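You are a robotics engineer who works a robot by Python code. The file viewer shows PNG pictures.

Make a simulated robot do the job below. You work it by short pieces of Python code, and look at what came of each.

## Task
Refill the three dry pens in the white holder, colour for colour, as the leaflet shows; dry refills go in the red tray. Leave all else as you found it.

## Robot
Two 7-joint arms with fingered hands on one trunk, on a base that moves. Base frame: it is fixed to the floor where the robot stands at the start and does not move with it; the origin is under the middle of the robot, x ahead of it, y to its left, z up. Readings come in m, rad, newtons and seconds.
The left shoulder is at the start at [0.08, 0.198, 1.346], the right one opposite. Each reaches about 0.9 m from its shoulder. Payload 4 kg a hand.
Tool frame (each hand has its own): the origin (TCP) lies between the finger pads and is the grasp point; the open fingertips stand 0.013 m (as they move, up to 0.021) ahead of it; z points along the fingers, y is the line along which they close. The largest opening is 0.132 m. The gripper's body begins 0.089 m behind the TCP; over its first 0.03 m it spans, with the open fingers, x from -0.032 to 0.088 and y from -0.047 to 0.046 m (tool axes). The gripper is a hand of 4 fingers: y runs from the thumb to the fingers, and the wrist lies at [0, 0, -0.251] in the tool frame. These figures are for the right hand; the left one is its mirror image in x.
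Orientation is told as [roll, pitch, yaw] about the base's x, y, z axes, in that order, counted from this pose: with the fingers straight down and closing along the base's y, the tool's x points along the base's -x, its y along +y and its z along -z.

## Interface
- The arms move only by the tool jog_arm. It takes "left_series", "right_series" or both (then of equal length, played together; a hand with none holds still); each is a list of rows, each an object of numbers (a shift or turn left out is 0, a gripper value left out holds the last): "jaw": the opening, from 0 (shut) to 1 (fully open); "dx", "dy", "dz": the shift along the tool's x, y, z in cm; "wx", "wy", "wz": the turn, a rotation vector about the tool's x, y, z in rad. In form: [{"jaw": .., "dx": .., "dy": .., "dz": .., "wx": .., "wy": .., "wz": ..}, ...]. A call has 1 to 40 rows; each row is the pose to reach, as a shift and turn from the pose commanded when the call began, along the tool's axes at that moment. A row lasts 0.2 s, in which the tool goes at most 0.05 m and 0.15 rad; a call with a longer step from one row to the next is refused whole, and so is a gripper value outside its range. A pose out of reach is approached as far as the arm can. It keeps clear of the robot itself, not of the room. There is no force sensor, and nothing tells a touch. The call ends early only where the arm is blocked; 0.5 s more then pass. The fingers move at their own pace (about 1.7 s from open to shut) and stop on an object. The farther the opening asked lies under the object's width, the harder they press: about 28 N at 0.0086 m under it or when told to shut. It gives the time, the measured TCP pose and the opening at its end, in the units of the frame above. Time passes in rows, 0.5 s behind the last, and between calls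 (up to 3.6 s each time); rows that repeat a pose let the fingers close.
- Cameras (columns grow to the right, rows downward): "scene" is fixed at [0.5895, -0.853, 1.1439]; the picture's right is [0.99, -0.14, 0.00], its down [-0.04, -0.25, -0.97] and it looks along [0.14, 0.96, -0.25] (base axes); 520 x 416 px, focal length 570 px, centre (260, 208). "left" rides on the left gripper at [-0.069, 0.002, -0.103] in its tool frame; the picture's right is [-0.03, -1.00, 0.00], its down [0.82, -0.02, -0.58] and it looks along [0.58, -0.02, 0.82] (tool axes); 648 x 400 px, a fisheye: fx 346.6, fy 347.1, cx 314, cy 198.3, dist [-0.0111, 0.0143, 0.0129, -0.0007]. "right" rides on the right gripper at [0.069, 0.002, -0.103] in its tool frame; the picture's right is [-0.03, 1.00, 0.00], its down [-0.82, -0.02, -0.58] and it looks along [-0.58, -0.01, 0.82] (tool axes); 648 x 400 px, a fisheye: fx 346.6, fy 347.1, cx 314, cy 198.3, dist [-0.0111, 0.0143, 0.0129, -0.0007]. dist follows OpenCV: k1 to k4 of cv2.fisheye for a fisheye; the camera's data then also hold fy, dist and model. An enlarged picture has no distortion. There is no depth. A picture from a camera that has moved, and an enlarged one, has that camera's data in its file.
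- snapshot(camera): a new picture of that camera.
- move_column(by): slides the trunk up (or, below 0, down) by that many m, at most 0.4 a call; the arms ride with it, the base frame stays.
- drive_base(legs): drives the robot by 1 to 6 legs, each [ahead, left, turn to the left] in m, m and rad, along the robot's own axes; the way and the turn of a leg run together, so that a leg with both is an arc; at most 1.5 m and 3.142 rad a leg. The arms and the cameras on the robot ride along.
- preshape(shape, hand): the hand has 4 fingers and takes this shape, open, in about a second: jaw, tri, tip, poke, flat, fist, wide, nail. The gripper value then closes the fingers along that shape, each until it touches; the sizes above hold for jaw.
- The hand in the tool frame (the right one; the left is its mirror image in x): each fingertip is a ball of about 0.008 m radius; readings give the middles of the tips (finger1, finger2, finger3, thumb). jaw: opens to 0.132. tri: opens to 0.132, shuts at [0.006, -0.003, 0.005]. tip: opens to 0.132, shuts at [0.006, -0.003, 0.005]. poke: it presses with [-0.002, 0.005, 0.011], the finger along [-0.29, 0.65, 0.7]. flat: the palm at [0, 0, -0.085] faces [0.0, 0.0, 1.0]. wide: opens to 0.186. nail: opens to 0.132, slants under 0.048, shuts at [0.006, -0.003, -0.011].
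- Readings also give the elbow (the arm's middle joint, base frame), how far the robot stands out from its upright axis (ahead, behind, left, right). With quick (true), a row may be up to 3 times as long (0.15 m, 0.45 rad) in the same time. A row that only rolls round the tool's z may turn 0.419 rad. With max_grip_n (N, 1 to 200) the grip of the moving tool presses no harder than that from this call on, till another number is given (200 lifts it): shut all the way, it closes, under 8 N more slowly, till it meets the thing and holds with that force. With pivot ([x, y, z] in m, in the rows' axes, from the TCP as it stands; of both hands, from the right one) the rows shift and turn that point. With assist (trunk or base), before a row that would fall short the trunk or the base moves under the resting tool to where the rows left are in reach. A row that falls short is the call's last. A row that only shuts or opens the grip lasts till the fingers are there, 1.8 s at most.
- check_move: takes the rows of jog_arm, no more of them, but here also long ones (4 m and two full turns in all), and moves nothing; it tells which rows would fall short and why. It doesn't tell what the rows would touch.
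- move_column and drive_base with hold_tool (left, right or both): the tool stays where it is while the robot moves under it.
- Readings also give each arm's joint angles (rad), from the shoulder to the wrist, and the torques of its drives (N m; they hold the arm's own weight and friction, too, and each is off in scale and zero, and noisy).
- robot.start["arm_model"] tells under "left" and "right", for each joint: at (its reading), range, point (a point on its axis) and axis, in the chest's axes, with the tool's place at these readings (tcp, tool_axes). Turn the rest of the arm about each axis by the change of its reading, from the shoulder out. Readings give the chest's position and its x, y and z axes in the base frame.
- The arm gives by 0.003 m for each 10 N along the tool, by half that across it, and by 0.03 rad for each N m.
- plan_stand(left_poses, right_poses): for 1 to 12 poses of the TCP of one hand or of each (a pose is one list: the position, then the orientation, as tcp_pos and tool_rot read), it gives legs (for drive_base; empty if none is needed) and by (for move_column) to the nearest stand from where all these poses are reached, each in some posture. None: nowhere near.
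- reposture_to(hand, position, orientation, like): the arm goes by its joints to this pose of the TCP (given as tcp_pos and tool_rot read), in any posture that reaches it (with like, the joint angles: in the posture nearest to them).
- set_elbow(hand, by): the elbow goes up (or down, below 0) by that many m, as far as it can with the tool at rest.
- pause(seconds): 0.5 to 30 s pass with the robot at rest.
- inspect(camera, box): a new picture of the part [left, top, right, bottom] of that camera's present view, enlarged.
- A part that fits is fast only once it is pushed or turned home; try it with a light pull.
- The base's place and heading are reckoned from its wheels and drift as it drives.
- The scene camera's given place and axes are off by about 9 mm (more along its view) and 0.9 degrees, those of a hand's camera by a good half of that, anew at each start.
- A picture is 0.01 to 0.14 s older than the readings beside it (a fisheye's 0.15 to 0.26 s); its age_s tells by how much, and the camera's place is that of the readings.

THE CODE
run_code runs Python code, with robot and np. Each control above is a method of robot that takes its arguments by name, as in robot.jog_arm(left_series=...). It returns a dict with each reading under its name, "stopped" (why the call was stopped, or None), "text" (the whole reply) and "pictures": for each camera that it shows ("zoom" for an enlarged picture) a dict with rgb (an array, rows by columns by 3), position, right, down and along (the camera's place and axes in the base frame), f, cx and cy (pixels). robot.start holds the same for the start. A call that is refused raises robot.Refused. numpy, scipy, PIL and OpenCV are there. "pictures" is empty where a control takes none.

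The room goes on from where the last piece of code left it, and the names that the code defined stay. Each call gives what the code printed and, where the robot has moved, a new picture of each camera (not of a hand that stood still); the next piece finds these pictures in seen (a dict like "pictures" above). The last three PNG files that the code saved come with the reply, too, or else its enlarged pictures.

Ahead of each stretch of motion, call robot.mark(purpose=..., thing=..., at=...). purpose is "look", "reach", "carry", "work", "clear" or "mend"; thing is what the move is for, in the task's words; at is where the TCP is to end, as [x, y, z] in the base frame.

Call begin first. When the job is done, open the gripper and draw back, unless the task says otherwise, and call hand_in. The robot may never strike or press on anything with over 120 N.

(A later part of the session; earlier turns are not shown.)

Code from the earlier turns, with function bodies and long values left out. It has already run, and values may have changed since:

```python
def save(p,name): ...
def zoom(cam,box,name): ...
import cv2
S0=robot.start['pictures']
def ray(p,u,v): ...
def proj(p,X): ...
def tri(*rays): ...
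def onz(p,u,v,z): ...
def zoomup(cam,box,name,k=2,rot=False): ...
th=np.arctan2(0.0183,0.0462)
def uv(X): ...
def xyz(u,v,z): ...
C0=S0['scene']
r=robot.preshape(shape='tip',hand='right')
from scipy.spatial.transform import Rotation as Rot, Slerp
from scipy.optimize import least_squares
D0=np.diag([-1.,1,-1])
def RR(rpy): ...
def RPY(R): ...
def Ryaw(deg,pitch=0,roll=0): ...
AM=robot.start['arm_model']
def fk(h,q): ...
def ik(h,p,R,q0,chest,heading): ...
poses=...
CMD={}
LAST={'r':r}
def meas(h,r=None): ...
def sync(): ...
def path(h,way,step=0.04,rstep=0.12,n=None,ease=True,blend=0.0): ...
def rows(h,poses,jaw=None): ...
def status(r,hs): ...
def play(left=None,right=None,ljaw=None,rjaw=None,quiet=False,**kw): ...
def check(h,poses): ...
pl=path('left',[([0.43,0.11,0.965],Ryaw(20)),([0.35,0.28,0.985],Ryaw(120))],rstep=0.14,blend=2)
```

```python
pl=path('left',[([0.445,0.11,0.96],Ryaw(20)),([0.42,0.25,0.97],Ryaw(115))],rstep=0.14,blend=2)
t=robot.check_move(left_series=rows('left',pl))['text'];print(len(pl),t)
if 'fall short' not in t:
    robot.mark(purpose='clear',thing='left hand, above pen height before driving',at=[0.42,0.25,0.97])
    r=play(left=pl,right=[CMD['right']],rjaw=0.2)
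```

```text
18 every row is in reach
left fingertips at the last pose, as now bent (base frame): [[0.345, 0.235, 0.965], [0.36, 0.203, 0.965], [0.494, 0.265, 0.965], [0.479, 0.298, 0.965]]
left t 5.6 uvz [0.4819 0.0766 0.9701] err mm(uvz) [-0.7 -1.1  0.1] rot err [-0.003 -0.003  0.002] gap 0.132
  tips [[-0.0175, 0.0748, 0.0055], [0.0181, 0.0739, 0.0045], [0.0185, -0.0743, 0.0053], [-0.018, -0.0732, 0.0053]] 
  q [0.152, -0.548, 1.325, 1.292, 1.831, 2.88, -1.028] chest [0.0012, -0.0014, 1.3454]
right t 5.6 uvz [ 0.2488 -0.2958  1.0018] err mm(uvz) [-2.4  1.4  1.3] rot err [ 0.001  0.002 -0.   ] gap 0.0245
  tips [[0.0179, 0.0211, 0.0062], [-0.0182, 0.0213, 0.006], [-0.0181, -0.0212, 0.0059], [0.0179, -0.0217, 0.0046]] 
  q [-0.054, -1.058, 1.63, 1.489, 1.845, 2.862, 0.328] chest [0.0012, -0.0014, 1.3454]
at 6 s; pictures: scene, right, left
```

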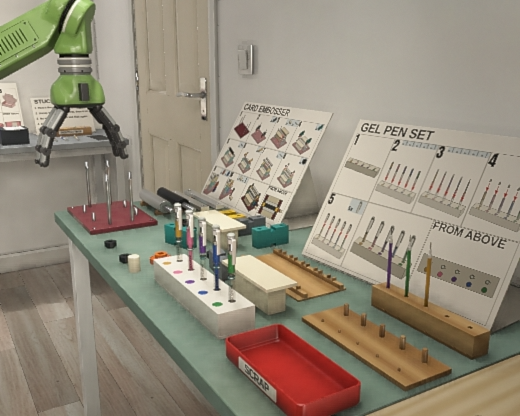

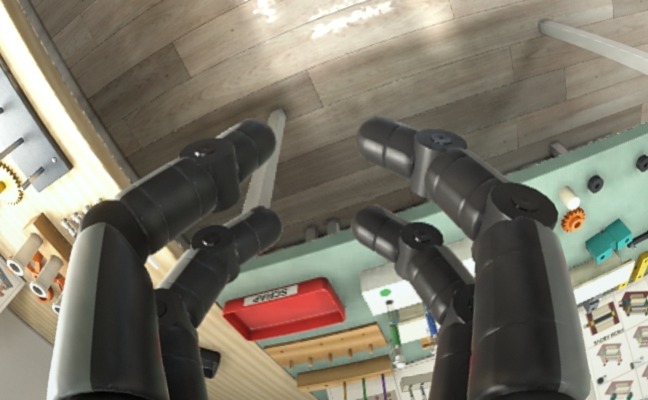

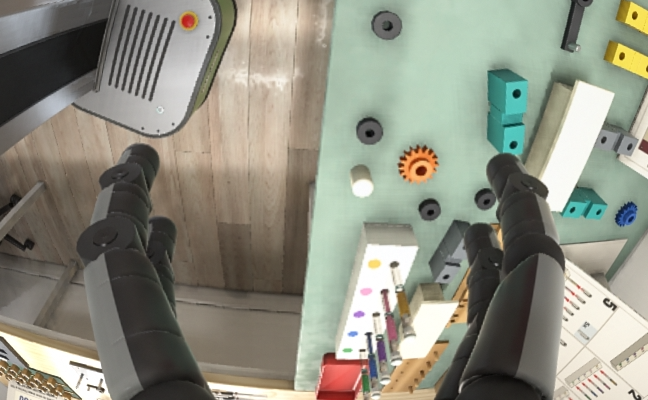

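```python
pr=seen['right'];pp,RRr=meas('right')
def totool(p,pose):
    P,R=pose;q=dict(p);q['position']=R.T@(p['position']-P)
    for k in('right','down','along'): q[k]=R.T@p[k]
    return q
ct=totool(pr,(pp,RRr));print({k:ct[k] for k in('position','right','down','along')})
def onx(p,u,v,x):
    o,d=ray(p,u,v);return o+d*(x-o[0])/d[0]
for n,(u,v,x) in {'dj-':(203,150,.028),'dj+':(441,139,.028),'mj-':(104,213,.029),'mj+':(523,203,.029),'fdj-':(210,236,-.008),'fdj+':(421,233,-.008)}.items(): print(n,onx(ct,u,v,x))
for t in r['right_fingertips']: print(t,proj(ct,t))
tipA=zoomup('right',[170,90,470,290],'z1.png',k=2)
lz=zoomup('left',[320,220,500,400],'z2.png',k=2)
sz=zoomup('scene',[20,60,150,180],'z3.png',k=2)
print({k:(v if k!='rgb' else v.shape) for k,v in tipA.items()})
```

```text
{'position': array([ 0.0696,  0.0026, -0.1022]), 'right': array([-0.0273,  0.9997,  0.0015]), 'down': array([-0.8157, -0.0214, -0.578 ]), 'along': array([-0.5778, -0.0171,  0.8161])}
dj- [ 0.028  -0.0296 -0.019 ]
dj+ [ 0.028   0.038  -0.0152]
mj- [ 0.029  -0.0458 -0.0488]
mj+ [ 0.029   0.0474 -0.0483]
fdj- [-0.008  -0.0362 -0.0141]
fdj+ [-0.008   0.0374 -0.0147]
[0.0179, 0.0211, 0.0062] [371.7668 138.1499]
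[-0.0182, 0.0213, 0.006] [366.6192 219.8472]
[-0.0181, -0.0212, 0.0059] [261.6554 221.9408]
[0.0179, -0.0217, 0.0046] [248.3529 143.2535]
{'position': array([ 0.271 , -0.1809,  1.1042]), 'right': array([ 0.0273,  0.9997, -0.0006]), 'down': array([ 0.8174, -0.022 ,  0.5755]), 'along': array([ 0.5753, -0.0163, -0.8178]), 'f': 674.6, 'cx': 309.1, 'cy': 342.8, 'age_s': 0.218, 'rgb': (648, 648, 3)}
at 6 s; pictures: z1.png, z2.png, z3.png
```

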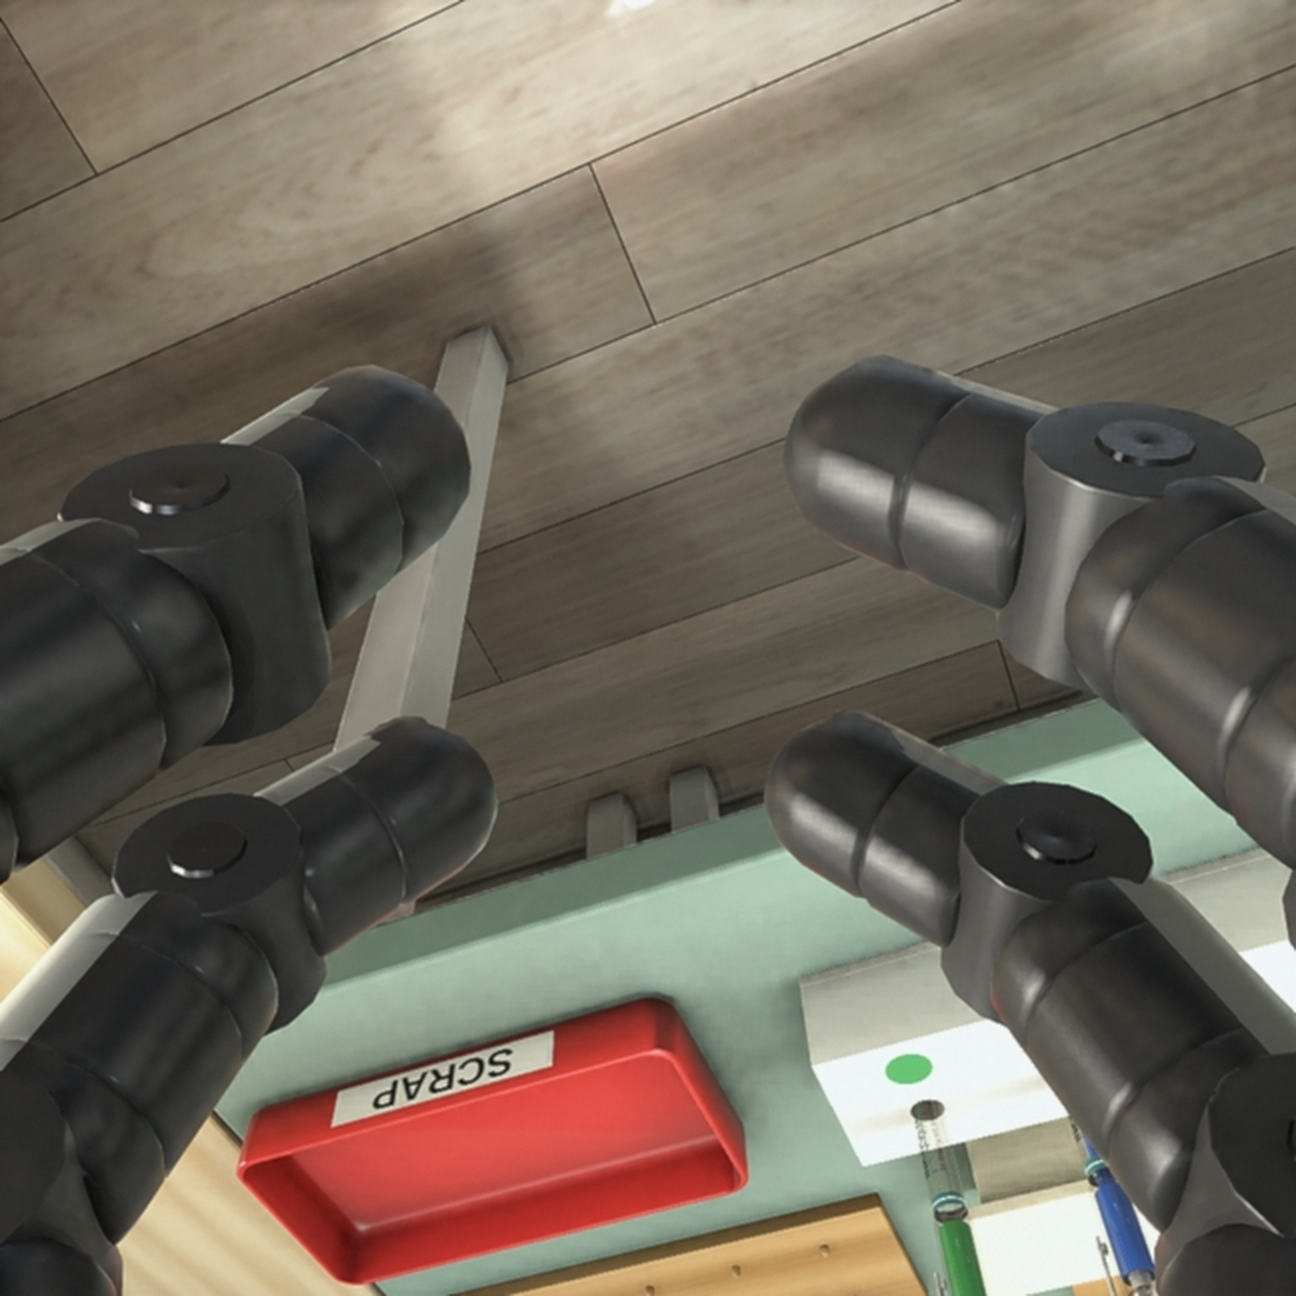

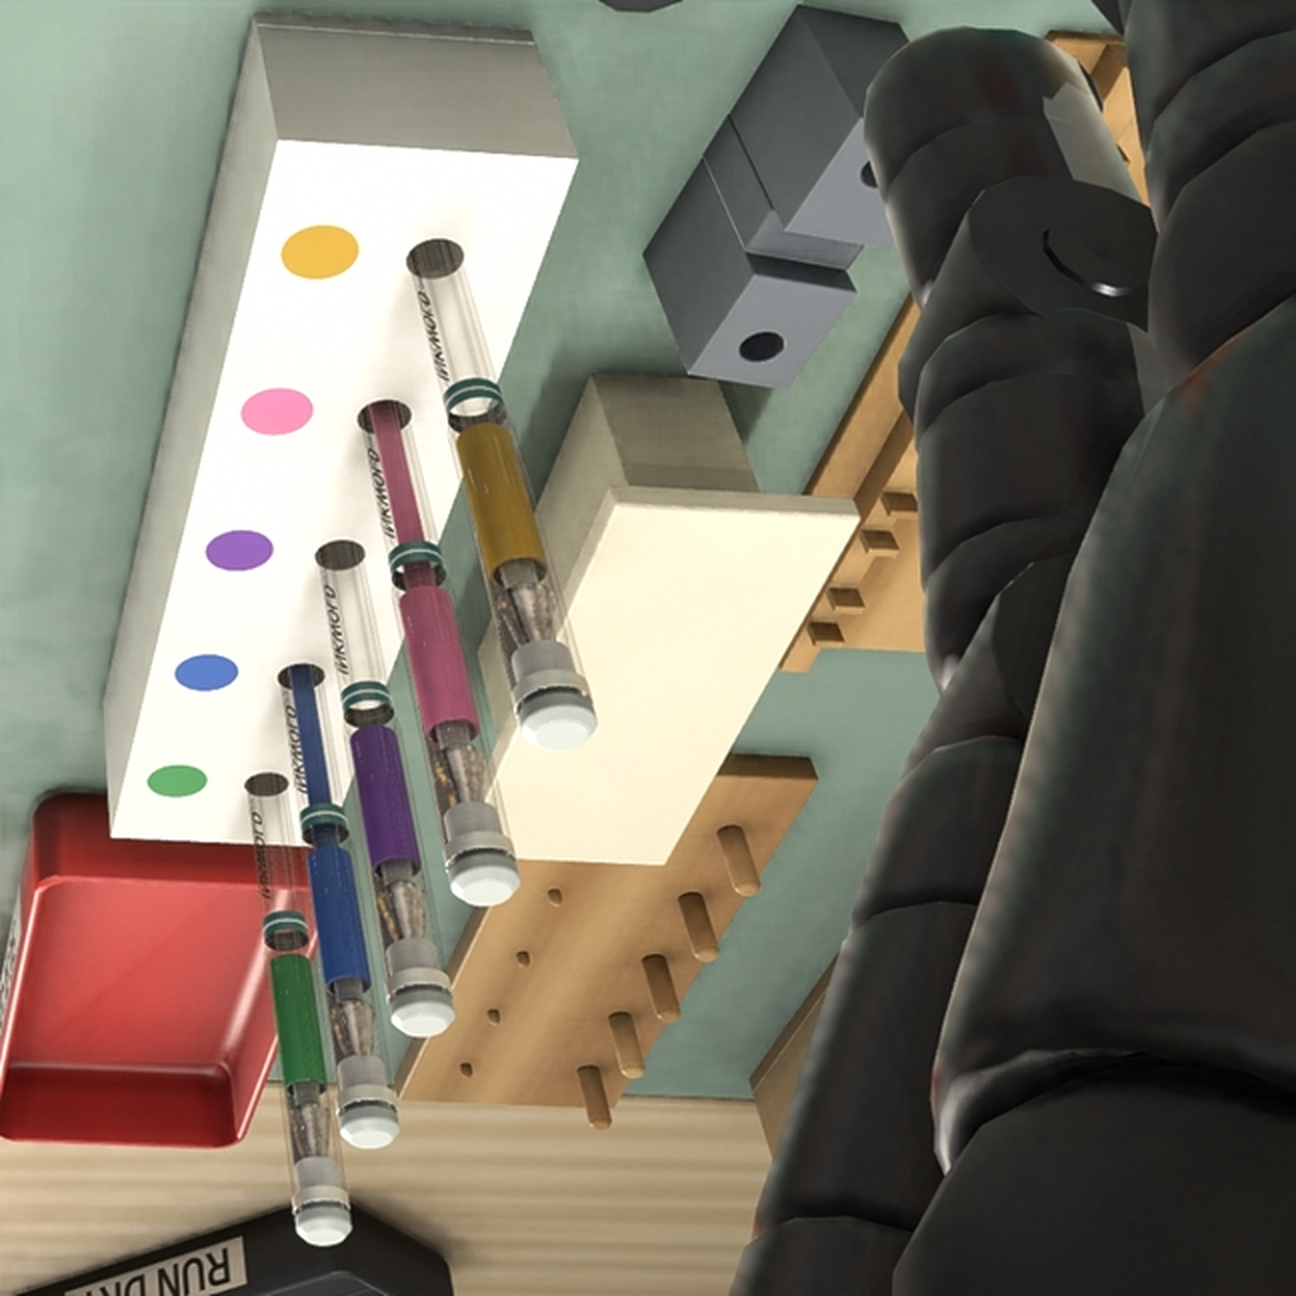

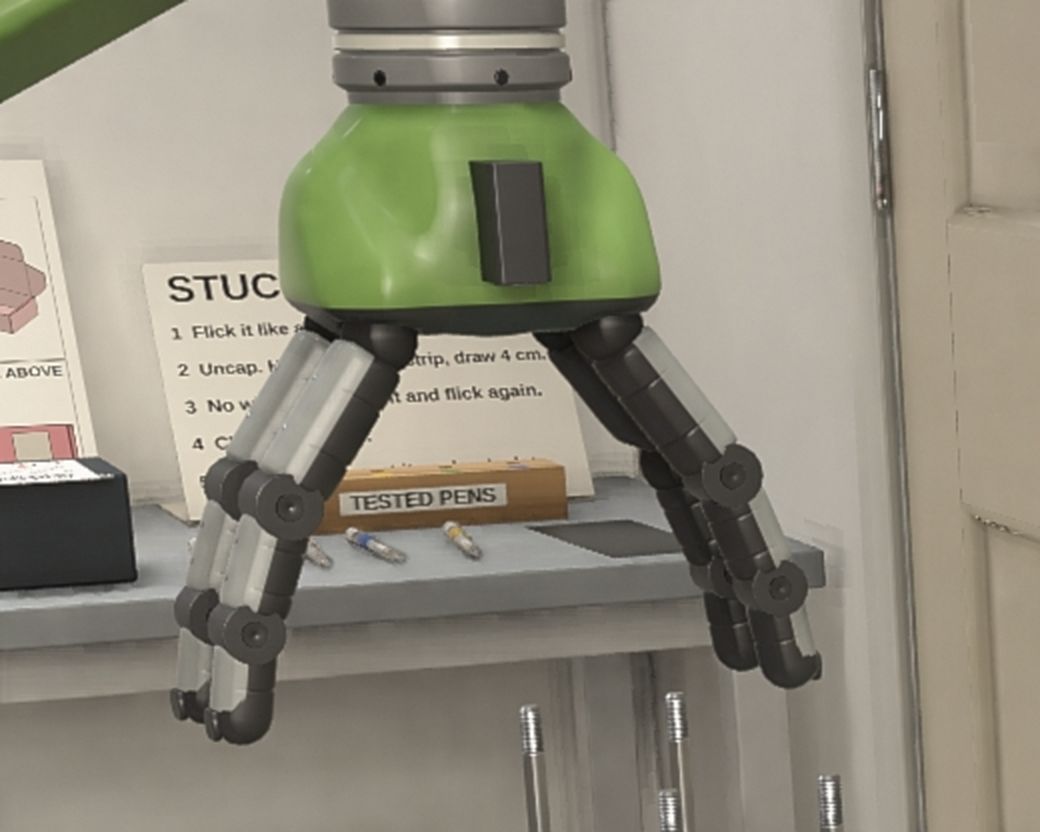

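```python
a=zoomup('scene',[375,155,440,207],'z1.png',k=2)
b=zoomup('scene',[455,165,520,217],'z2.png',k=2)
c=zoomup('left',[375,285,435,345],'z3.png',k=2)
print(c['f'],c['cx'],c['cy'])
```

```text
2417.3 -366.8 -558.5
at 6 s; pictures: z1.png, z2.png, z3.png
```

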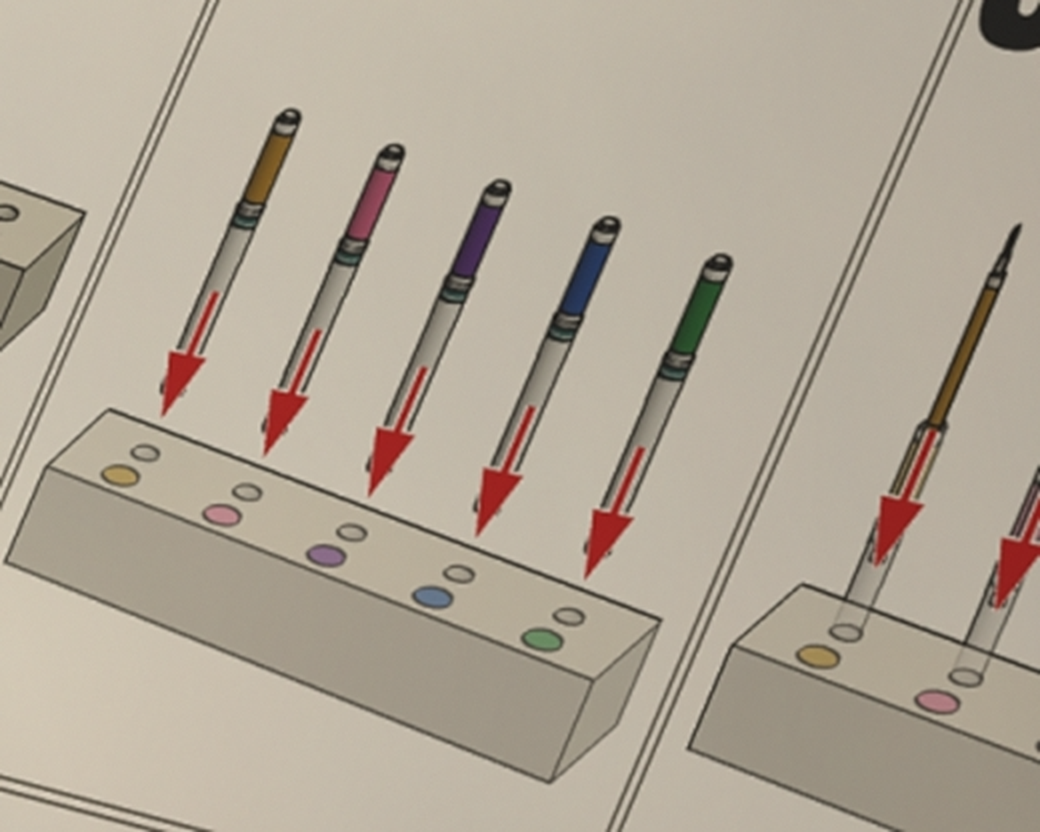

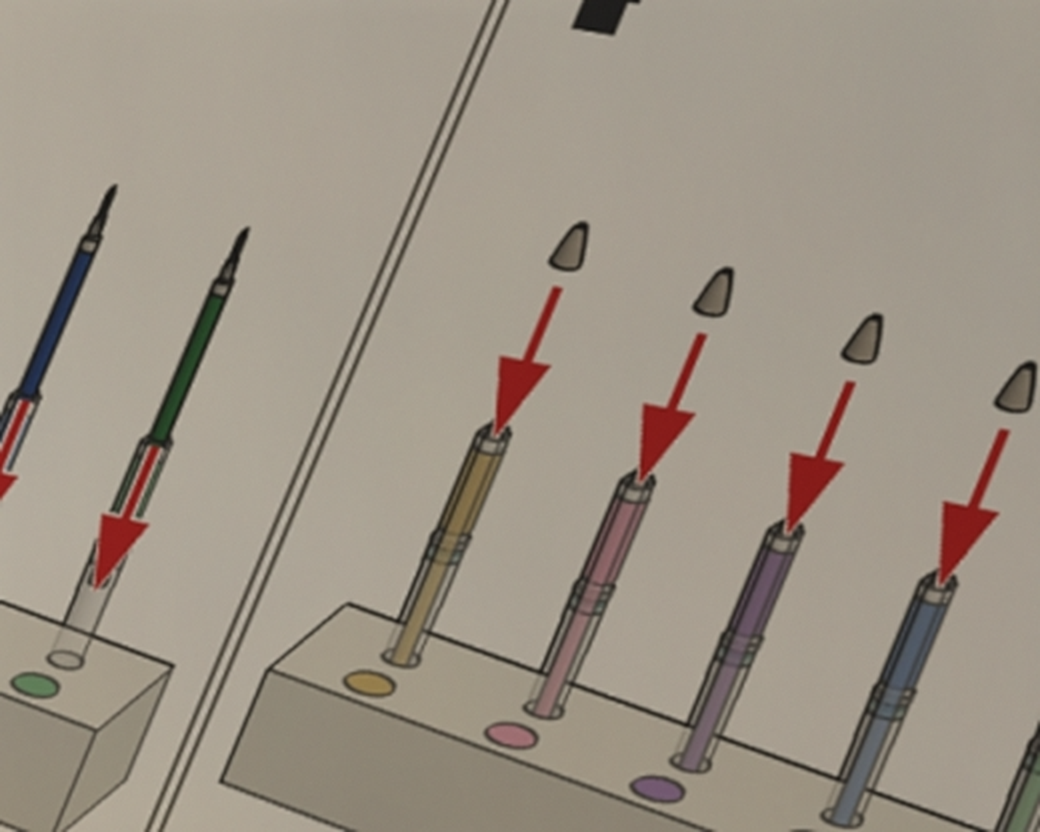

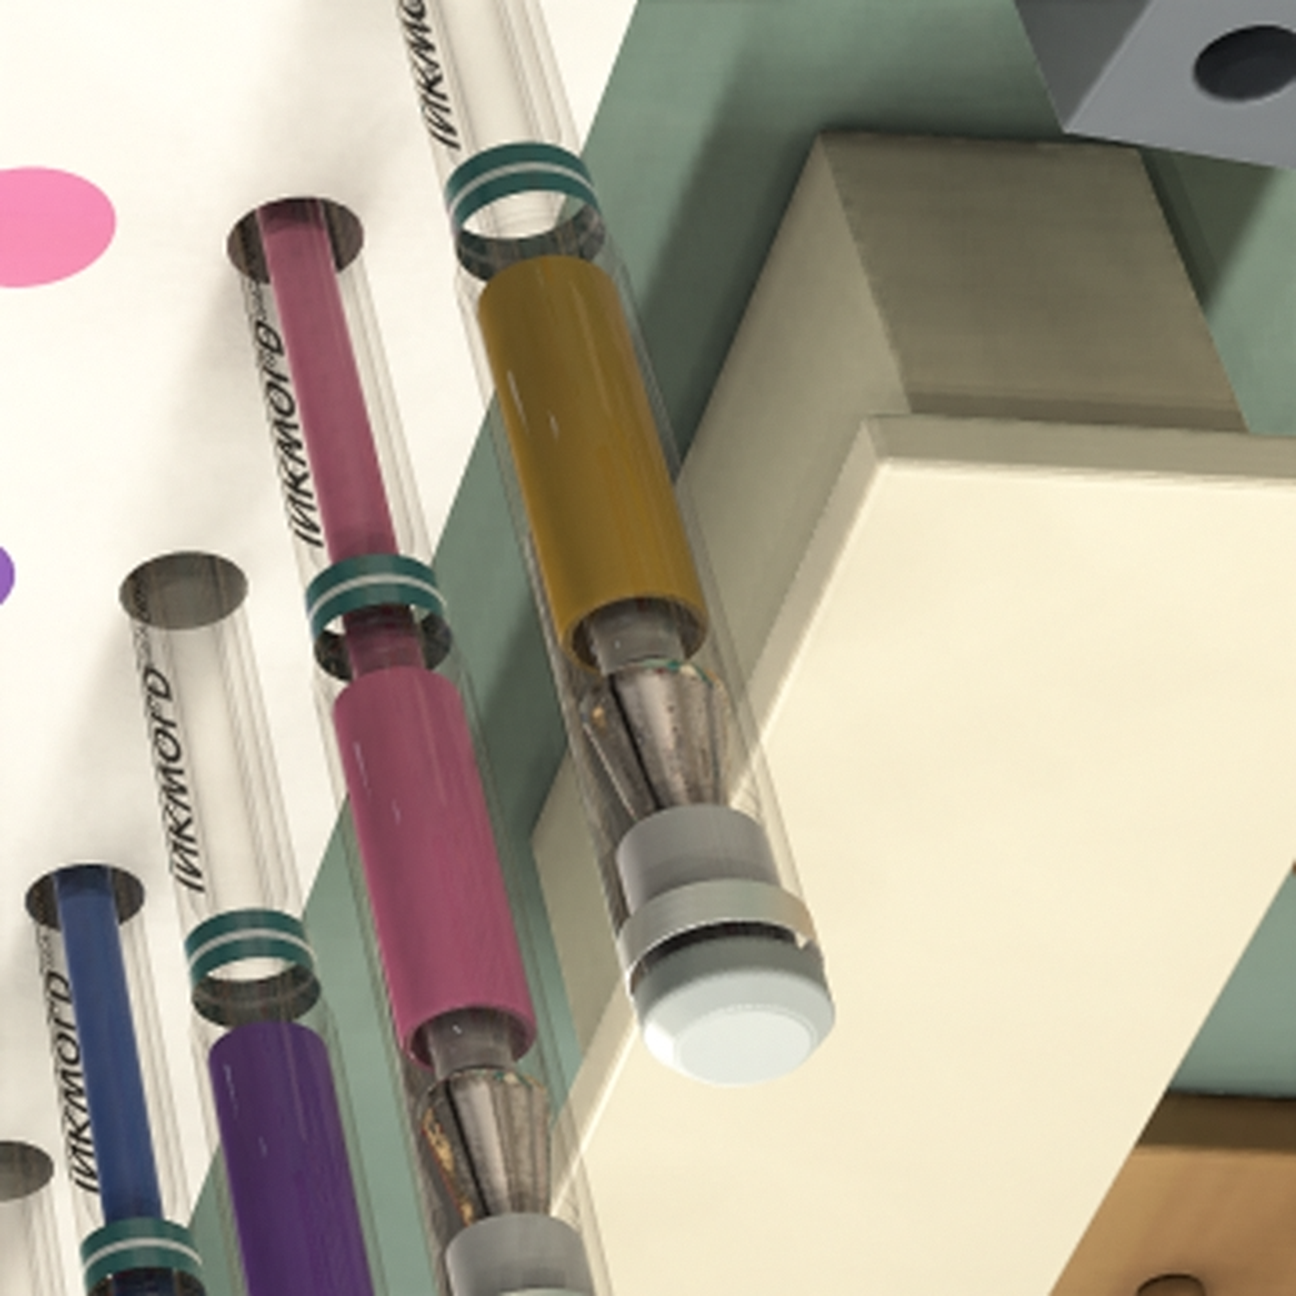

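```python
PRE={'right':(pr,meas('right')),'left':(seen['left'],meas('left'))}
robot.mark(purpose='reach',thing='pens in the white holder',at=[float(x) for x in xyz(0.54,-0.374,1.0)])
r=robot.drive_base(legs=[[0.236,-0.149,0.381]]);LAST['r']=r
print(r['text']);sync()
print(uv(np.array(r['robot x, y, heading'][:2]+[0])),uv(meas('right')[0]),uv(meas('left')[0]))
```

```text
time: 8.2
left_tcp_pos: [0.5637, 0.2776, 0.9695]
left_tool_rot: [0.0, 0.002, 2.362]
left_finger_gap: 0.132
left_shape: jaw
left_fingertips: [[-0.0175, 0.0748, 0.0055], [0.0181, 0.0739, 0.0045], [0.0185, -0.0743, 0.0053], [-0.018, -0.0732, 0.0053]]
left_joint angles: [0.152, -0.548, 1.326, 1.29, 1.831, 2.88, -1.028]
left_joint torques: [0.51, 6.14, 9.15, 5.23, -0.08, -0.07, -0.03]
left_elbow: [0.3122, 0.1404, 1.1067]
right_tcp_pos: [0.6421, -0.155, 1.0004]
right_tool_rot: [0.0, 0.004, 0.352]
right_finger_gap: 0.0245
right_shape: tip
right_fingertips: [[0.0179, 0.0211, 0.0062], [-0.0182, 0.0213, 0.006], [-0.0181, -0.0212, 0.0059], [0.0179, -0.0217, 0.0046]]
right_joint angles: [-0.052, -1.059, 1.63, 1.489, 1.845, 2.862, 0.328]
right_joint torques: [1.11, 1.43, 9.42, 4.95, 0.12, -0.04, 0.14]
right_elbow: [0.3728, -0.2702, 1.1408]
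trunk travel left (down, up): [-0.755, 0.085]
robot x, y, heading: [0.2552, -0.0994, 0.354]
stands out: [0.507, 0.275, 0.338, 0.275]
chest position: [0.2584, -0.0983, 1.345]
chest axes: [[0.9384, 0.3456, -0.002], [-0.3456, 0.9384, 0.0003], [0.002, 0.0004, 1.0]]
[ 0.2007 -0.1864  0.    ] [ 0.5399 -0.3806  1.0004] [0.6263 0.0505 0.9695]
at 8 s; pictures: scene, right, left
```

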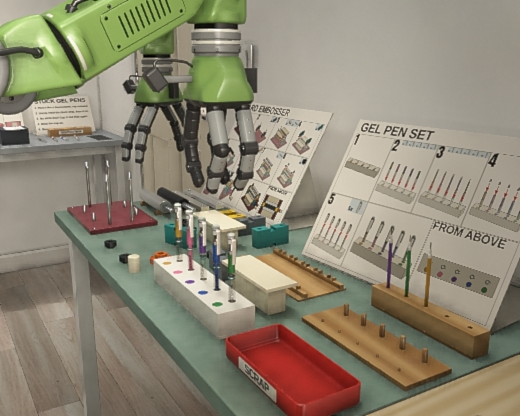

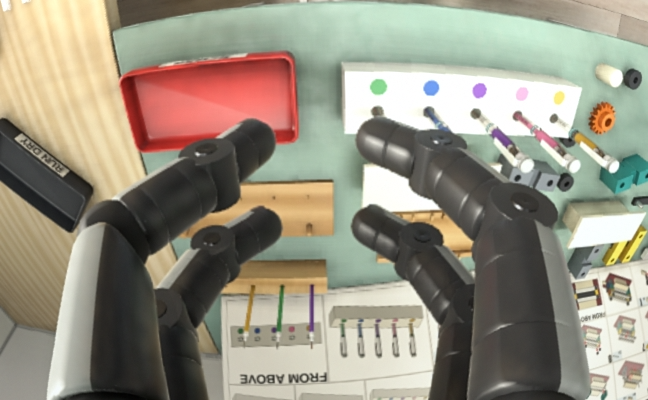

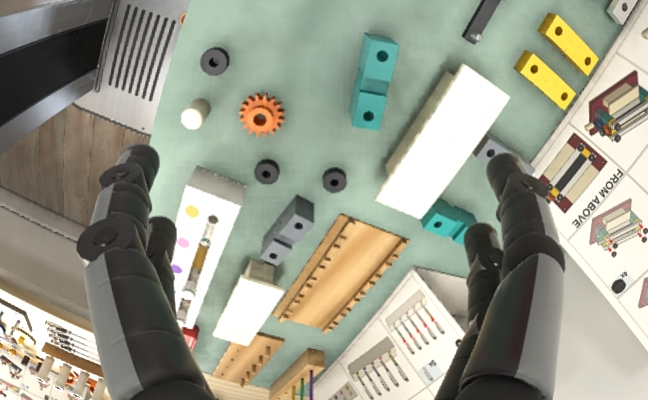

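```python
rr=robot.inspect(camera='right',box=[330,50,630,200]);print(rr.keys())
A1=rr['pictures']['zoom'];save(A1,'z1.png')
rs=robot.snapshot(camera='right');print(rs['text'])
for p in (A1,rs['pictures']['right'],seen['right']):
    c=totool(p,meas('right'));print(p['position'],p['along'],'|',c['position'],c['right'],c['along'])
c=totool(S0['right'],meas('right',robot.start));print(c['position'],c['right'],c['along'])
c=totool(S0['left'],meas('left',robot.start));print(c['position'],c['right'],c['along'])
c=totool(seen['left'],meas('left'));print(c['position'],c['right'],c['along'])
A1=zoomup('right',[330,40,630,220],'z1.png')
A2=zoomup('right',[190,170,430,400],'z2.png')
A3=zoomup('scene',[110,90,280,226],'z3.png')
```

```text
dict_keys(['stopped', 'text', '1.39 times; it has an f, cx and cy of its own', 'pictures'])
taken
[ 0.5751 -0.1765  1.1044] [ 0.5445  0.1867 -0.8178] | [ 0.0707  0.0029 -0.1037] [-0.0242  0.9998 -0.0019] [-0.5788 -0.0125  0.8155]
[ 0.5751 -0.1765  1.1044] [ 0.5445  0.1867 -0.8178] | [ 0.0707  0.0029 -0.1037] [-0.0242  0.9998 -0.0019] [-0.5788 -0.0125  0.8155]
[ 0.5751 -0.1765  1.1044] [ 0.5445  0.1867 -0.8178] | [ 0.0707  0.0029 -0.1037] [-0.0242  0.9998 -0.0019] [-0.5788 -0.0125  0.8155]
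[ 0.0705  0.0029 -0.1029] [-0.0255  0.9997 -0.0001] [-0.5787 -0.0147  0.8153]
[-0.0701  0.0009 -0.1022] [-0.0273 -0.9997  0.0003] [ 0.5796 -0.0156  0.8147]
[-0.0685  0.0004 -0.1037] [-0.0246 -0.9997 -0.0021] [ 0.5781 -0.0159  0.8159]
at 8 s; pictures: z1.png, z2.png, z3.png
```

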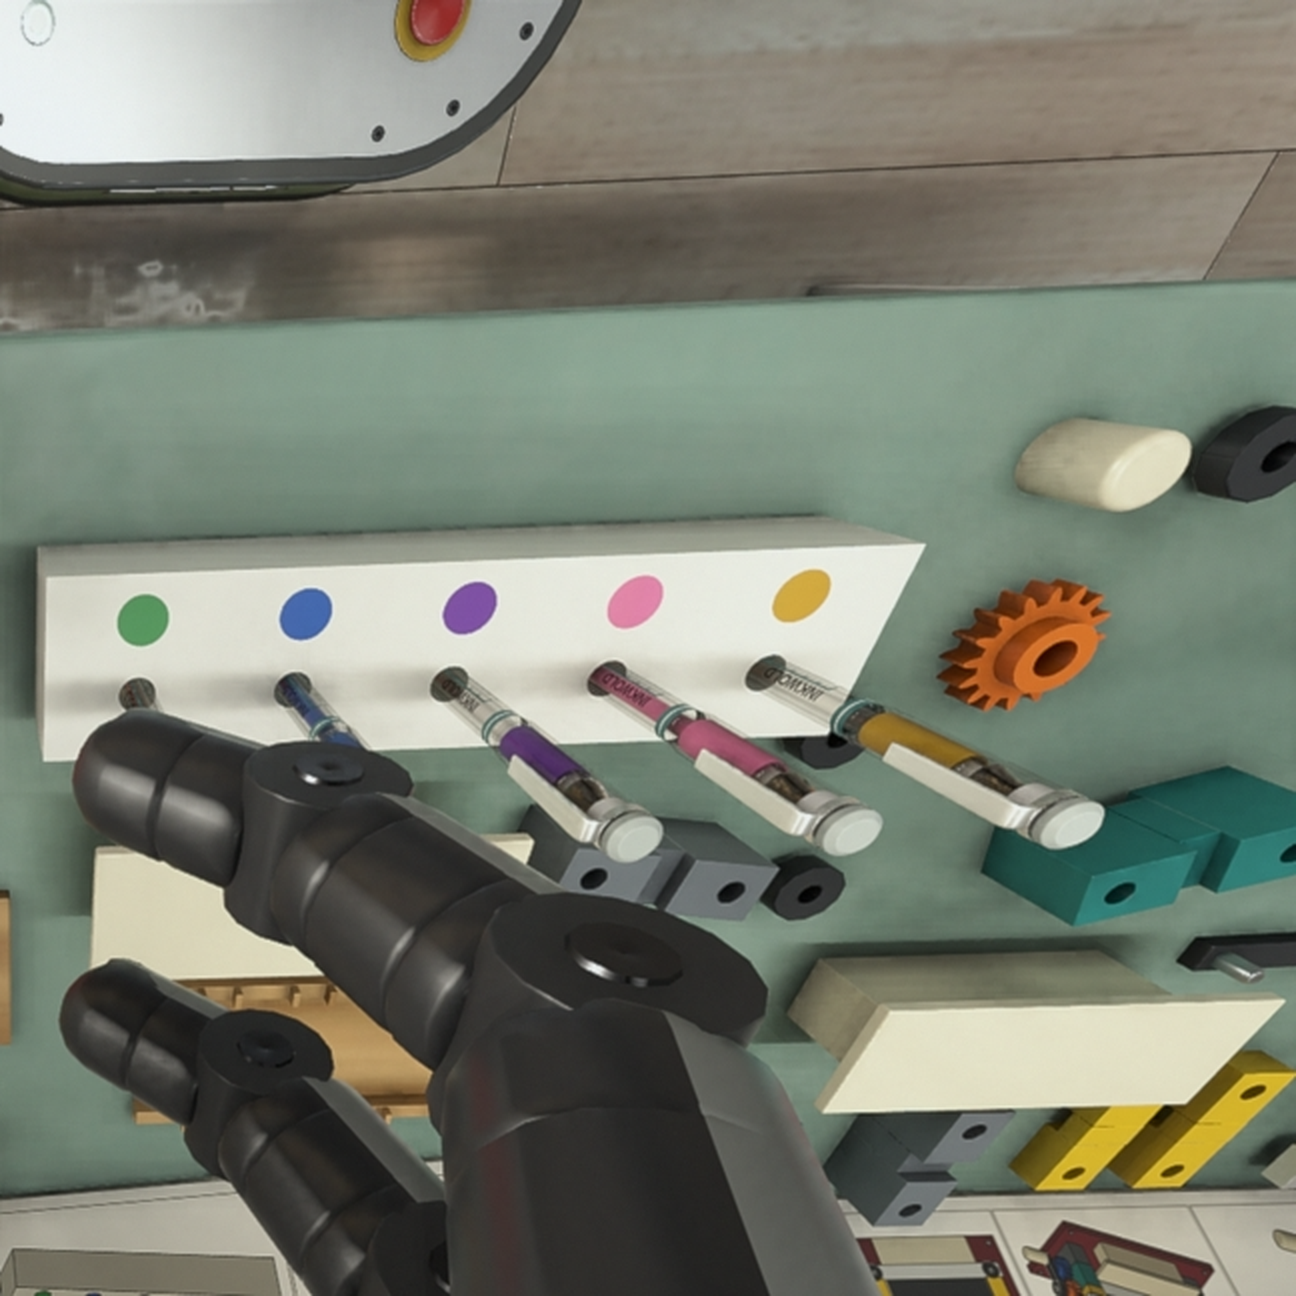

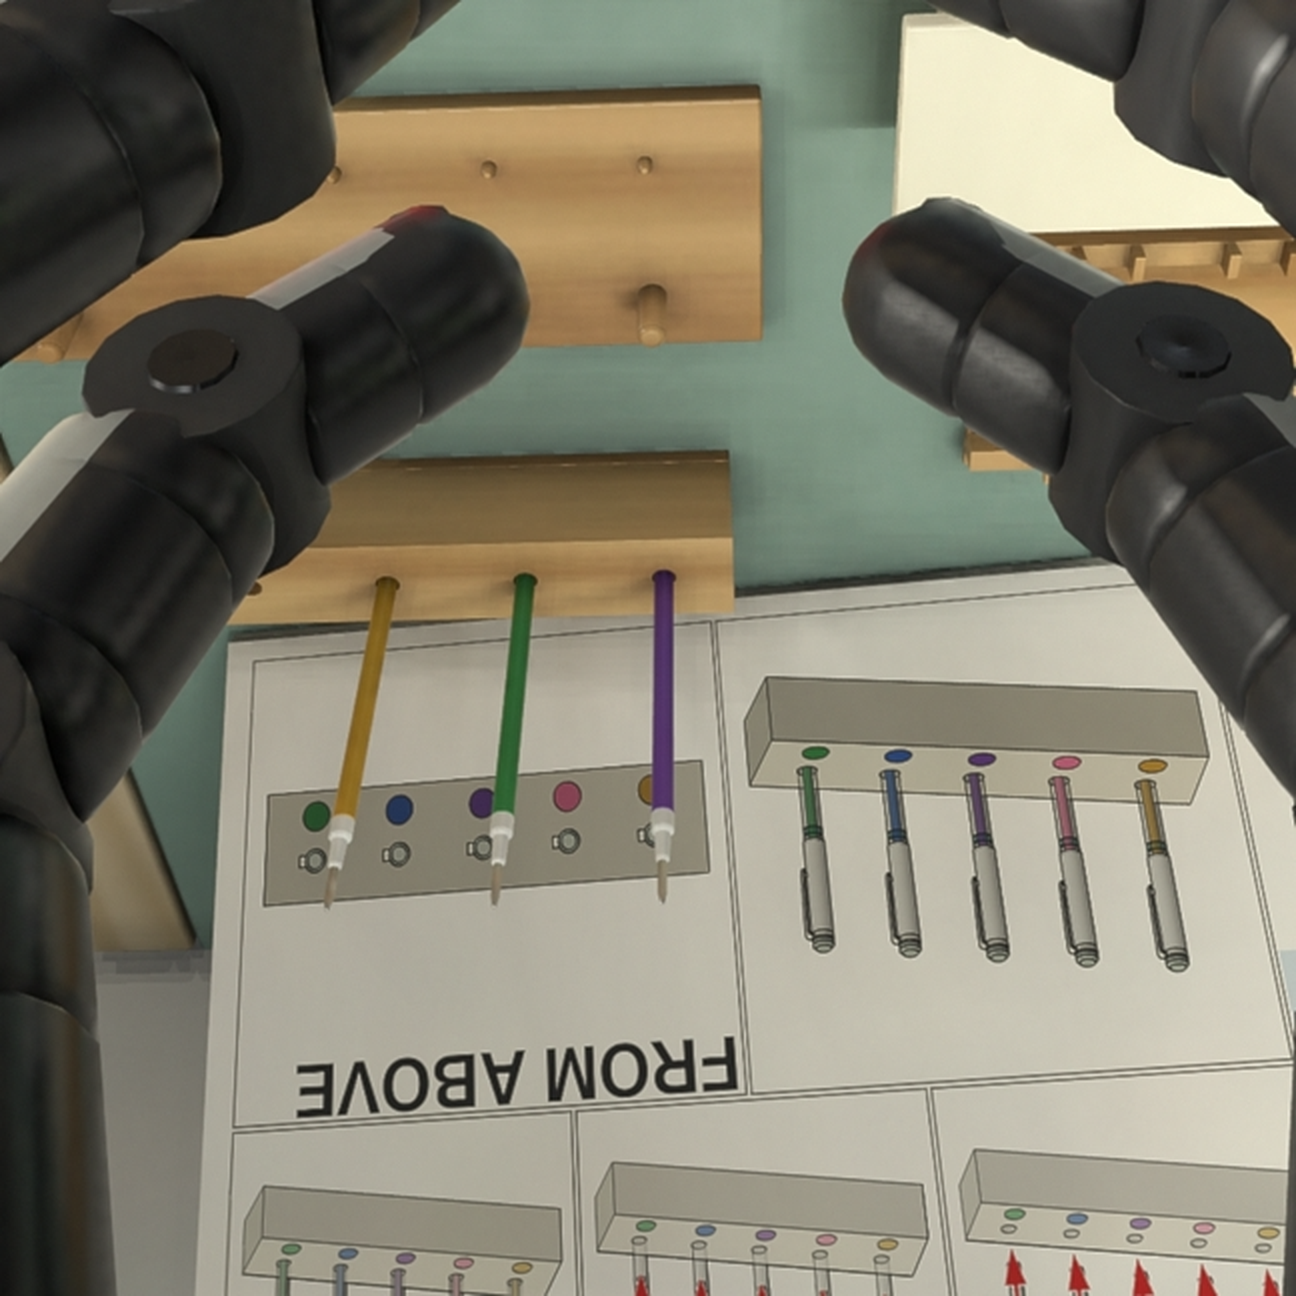

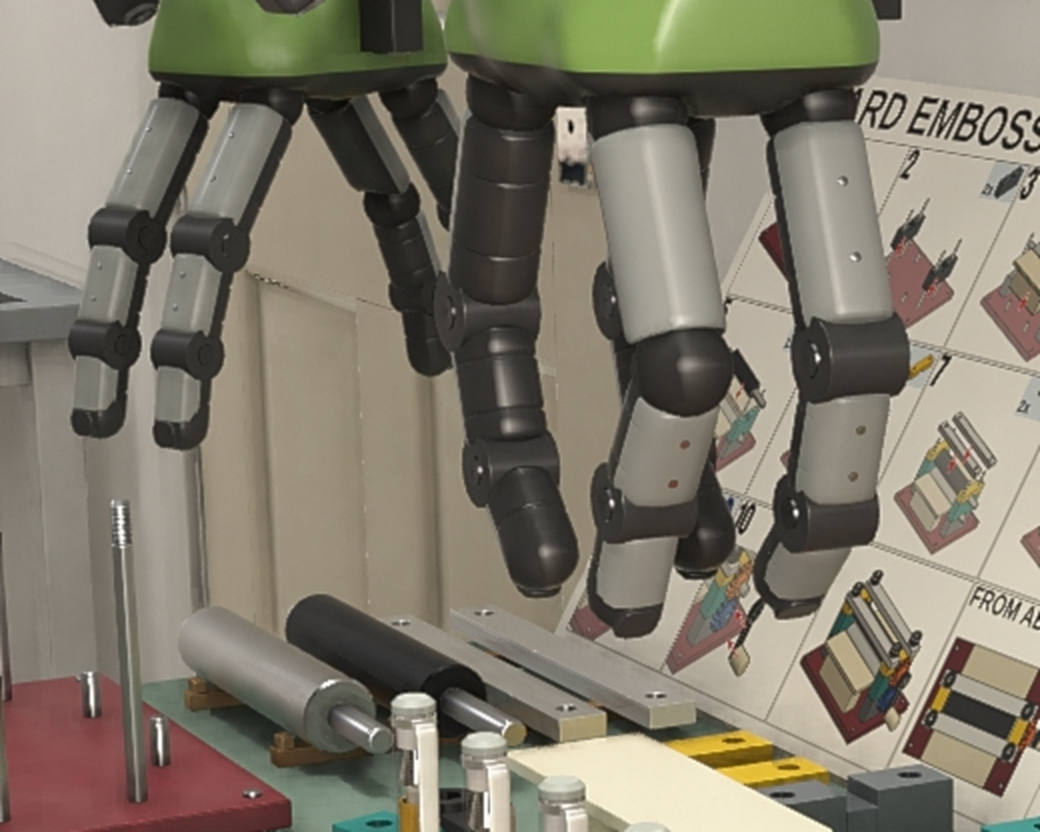

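```python
from PIL import ImageDraw
def nominal_mount(h):
    if h=='right': p=np.array([0.069,0.002,-0.103]);M=np.array([[-0.0258,0.9997,0],[-0.8157,-0.021,-0.578],[-0.5782,-0.015,0.8157]]).T
    else: p=np.array([-0.069,0.002,-0.103]);M=np.array([[-0.0258,-0.9997,0],[0.8157,-0.021,-0.578],[0.5782,-0.015,0.8157]]).T
    return p,Rot.from_matrix(M).as_matrix()
MOUNT={h:nominal_mount(h) for h in('left','right')}
MOUNT0=dict(MOUNT)
SC0=(C0['position'].copy(),Rot.from_matrix(np.array([C0['right'],C0['down'],C0['along']]).T).as_matrix());SC=[SC0]
VIEWS={}
def newview(name,h,pose=None,pre=False):
    VIEWS[name]=dict(cam=h,pose=None if h=='scene' else (pose or meas(h)),pre=pre,obs={},tips={},fit=None);return name
def campose(vn):
    v=VIEWS[vn]
    if v['cam']=='scene': return SC[0]
    P,R=v['fit'] or v['pose'];p,M=MOUNT[v['cam']];return P+R@p,R@M
def cal(p,vn):
    q=dict(p);o,M=campose(vn);q['position']=o;q['right'],q['down'],q['along']=M.T;return q
def fullcam(vn): return cal(S0[VIEWS[vn]['cam']],vn)
def nrm(p,u,v): return np.array([(u-p['cx'])/p['f'],(v-p['cy'])/p['f']])
def look(vn,X,size):
    """enlarged picture about world point X, size = width in m"""
    c=fullcam(vn);u,v=proj(c,X);h=max(8,0.5*size/np.linalg.norm(X-c['position'])*c['f'])
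    H,W=c['rgb'].shape[:2]
    if not(3<u<W-3 and 3<v<H-3): return None
    hv=h*0.8 if VIEWS[vn]['cam']=='scene' else h
    box=[int(max(0,u-h)),int(max(0,v-hv)),int(min(W,u+h+1)),int(min(H,v+hv+1))]
    return cal(robot.inspect(camera=VIEWS[vn]['cam'],box=box)['pictures']['zoom'],vn)
def patch(p,X,half,n=160):
    """resample picture p about X, half = half width in m; returns image and map to picture pixels"""
    u,v=proj(p,X);s=half/((X-p['position'])@p['along'])*p['f']/(n/2)
    Mx=np.array([[s,0,u-s*n/2],[0,s,v-s*n/2]])
    return cv2.warpAffine(p['rgb'],Mx,(n,n),flags=cv2.INTER_CUBIC|cv2.WARP_INVERSE_MAP),Mx
COL={'g':(60,140,70),'b':(60,100,180),'p':(125,70,165),'k':(235,125,170),'y':(215,165,65)}
def blob(img,kind):
    hsv=cv2.cvtColor(cv2.GaussianBlur(img,(0,0),1.0),cv2.COLOR_RGB2LAB).astype(float)
    if kind=='dark': f=-hsv[...,0]
    else:
        c=cv2.cvtColor(np.uint8([[COL[kind]]]),cv2.COLOR_RGB2LAB)[0,0].astype(float)[1:]-128
        ab=hsv[...,1:]-128;cn=c/np.linalg.norm(c);f=ab@cn-0.7*np.abs(ab@np.array([-cn[1],cn[0]]))
    n=img.shape[0];cen=f[n//5:-n//5,n//5:-n//5]
    hi=np.percentile(cen,98.5);lo=np.median(f);m=(f>(hi+lo)/2).astype(np.uint8)
    cs,_=cv2.findContours(m,cv2.RETR_EXTERNAL,cv2.CHAIN_APPROX_NONE);best=None
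    for c in cs:
        if len(c)<25: continue
        e=cv2.fitEllipse(c);a=np.pi*e[1][0]*e[1][1]/4;q=abs(cv2.contourArea(c)/a-1)
        sc=np.hypot(e[0][0]-n/2,e[0][1]-n/2)+300*q
        if best is None or sc<best[0]: best=(sc,e,q)
    return best
LM={}
for i,k in enumerate('gbpky'): LM['dot'+k]=xyz(0.560,-0.3222+0.05*i,0.8043)
LM['r4']=xyz(0.8204,-0.511,0.8016);LM['r5']=xyz(0.8204,-0.551,0.8016)
KIND={'dot'+k:(k,0.02) for k in 'gbpky'};KIND.update(r4=('dark',0.013),r5=('dark',0.013))
newview('S','scene');newview('R1','right');newview('L1','left')
sF=robot.inspect(camera='scene',box=[420,250,500,314])['pictures']['zoom'];save(sF,'z1.png')
sG=robot.inspect(camera='scene',box=[340,220,420,284])['pictures']['zoom'];save(sG,'z2.png')
L1a=zoomup('left',[150,150,470,400],'z3.png')
```

```text
at 8 s; pictures: z1.png, z2.png, z3.png
```

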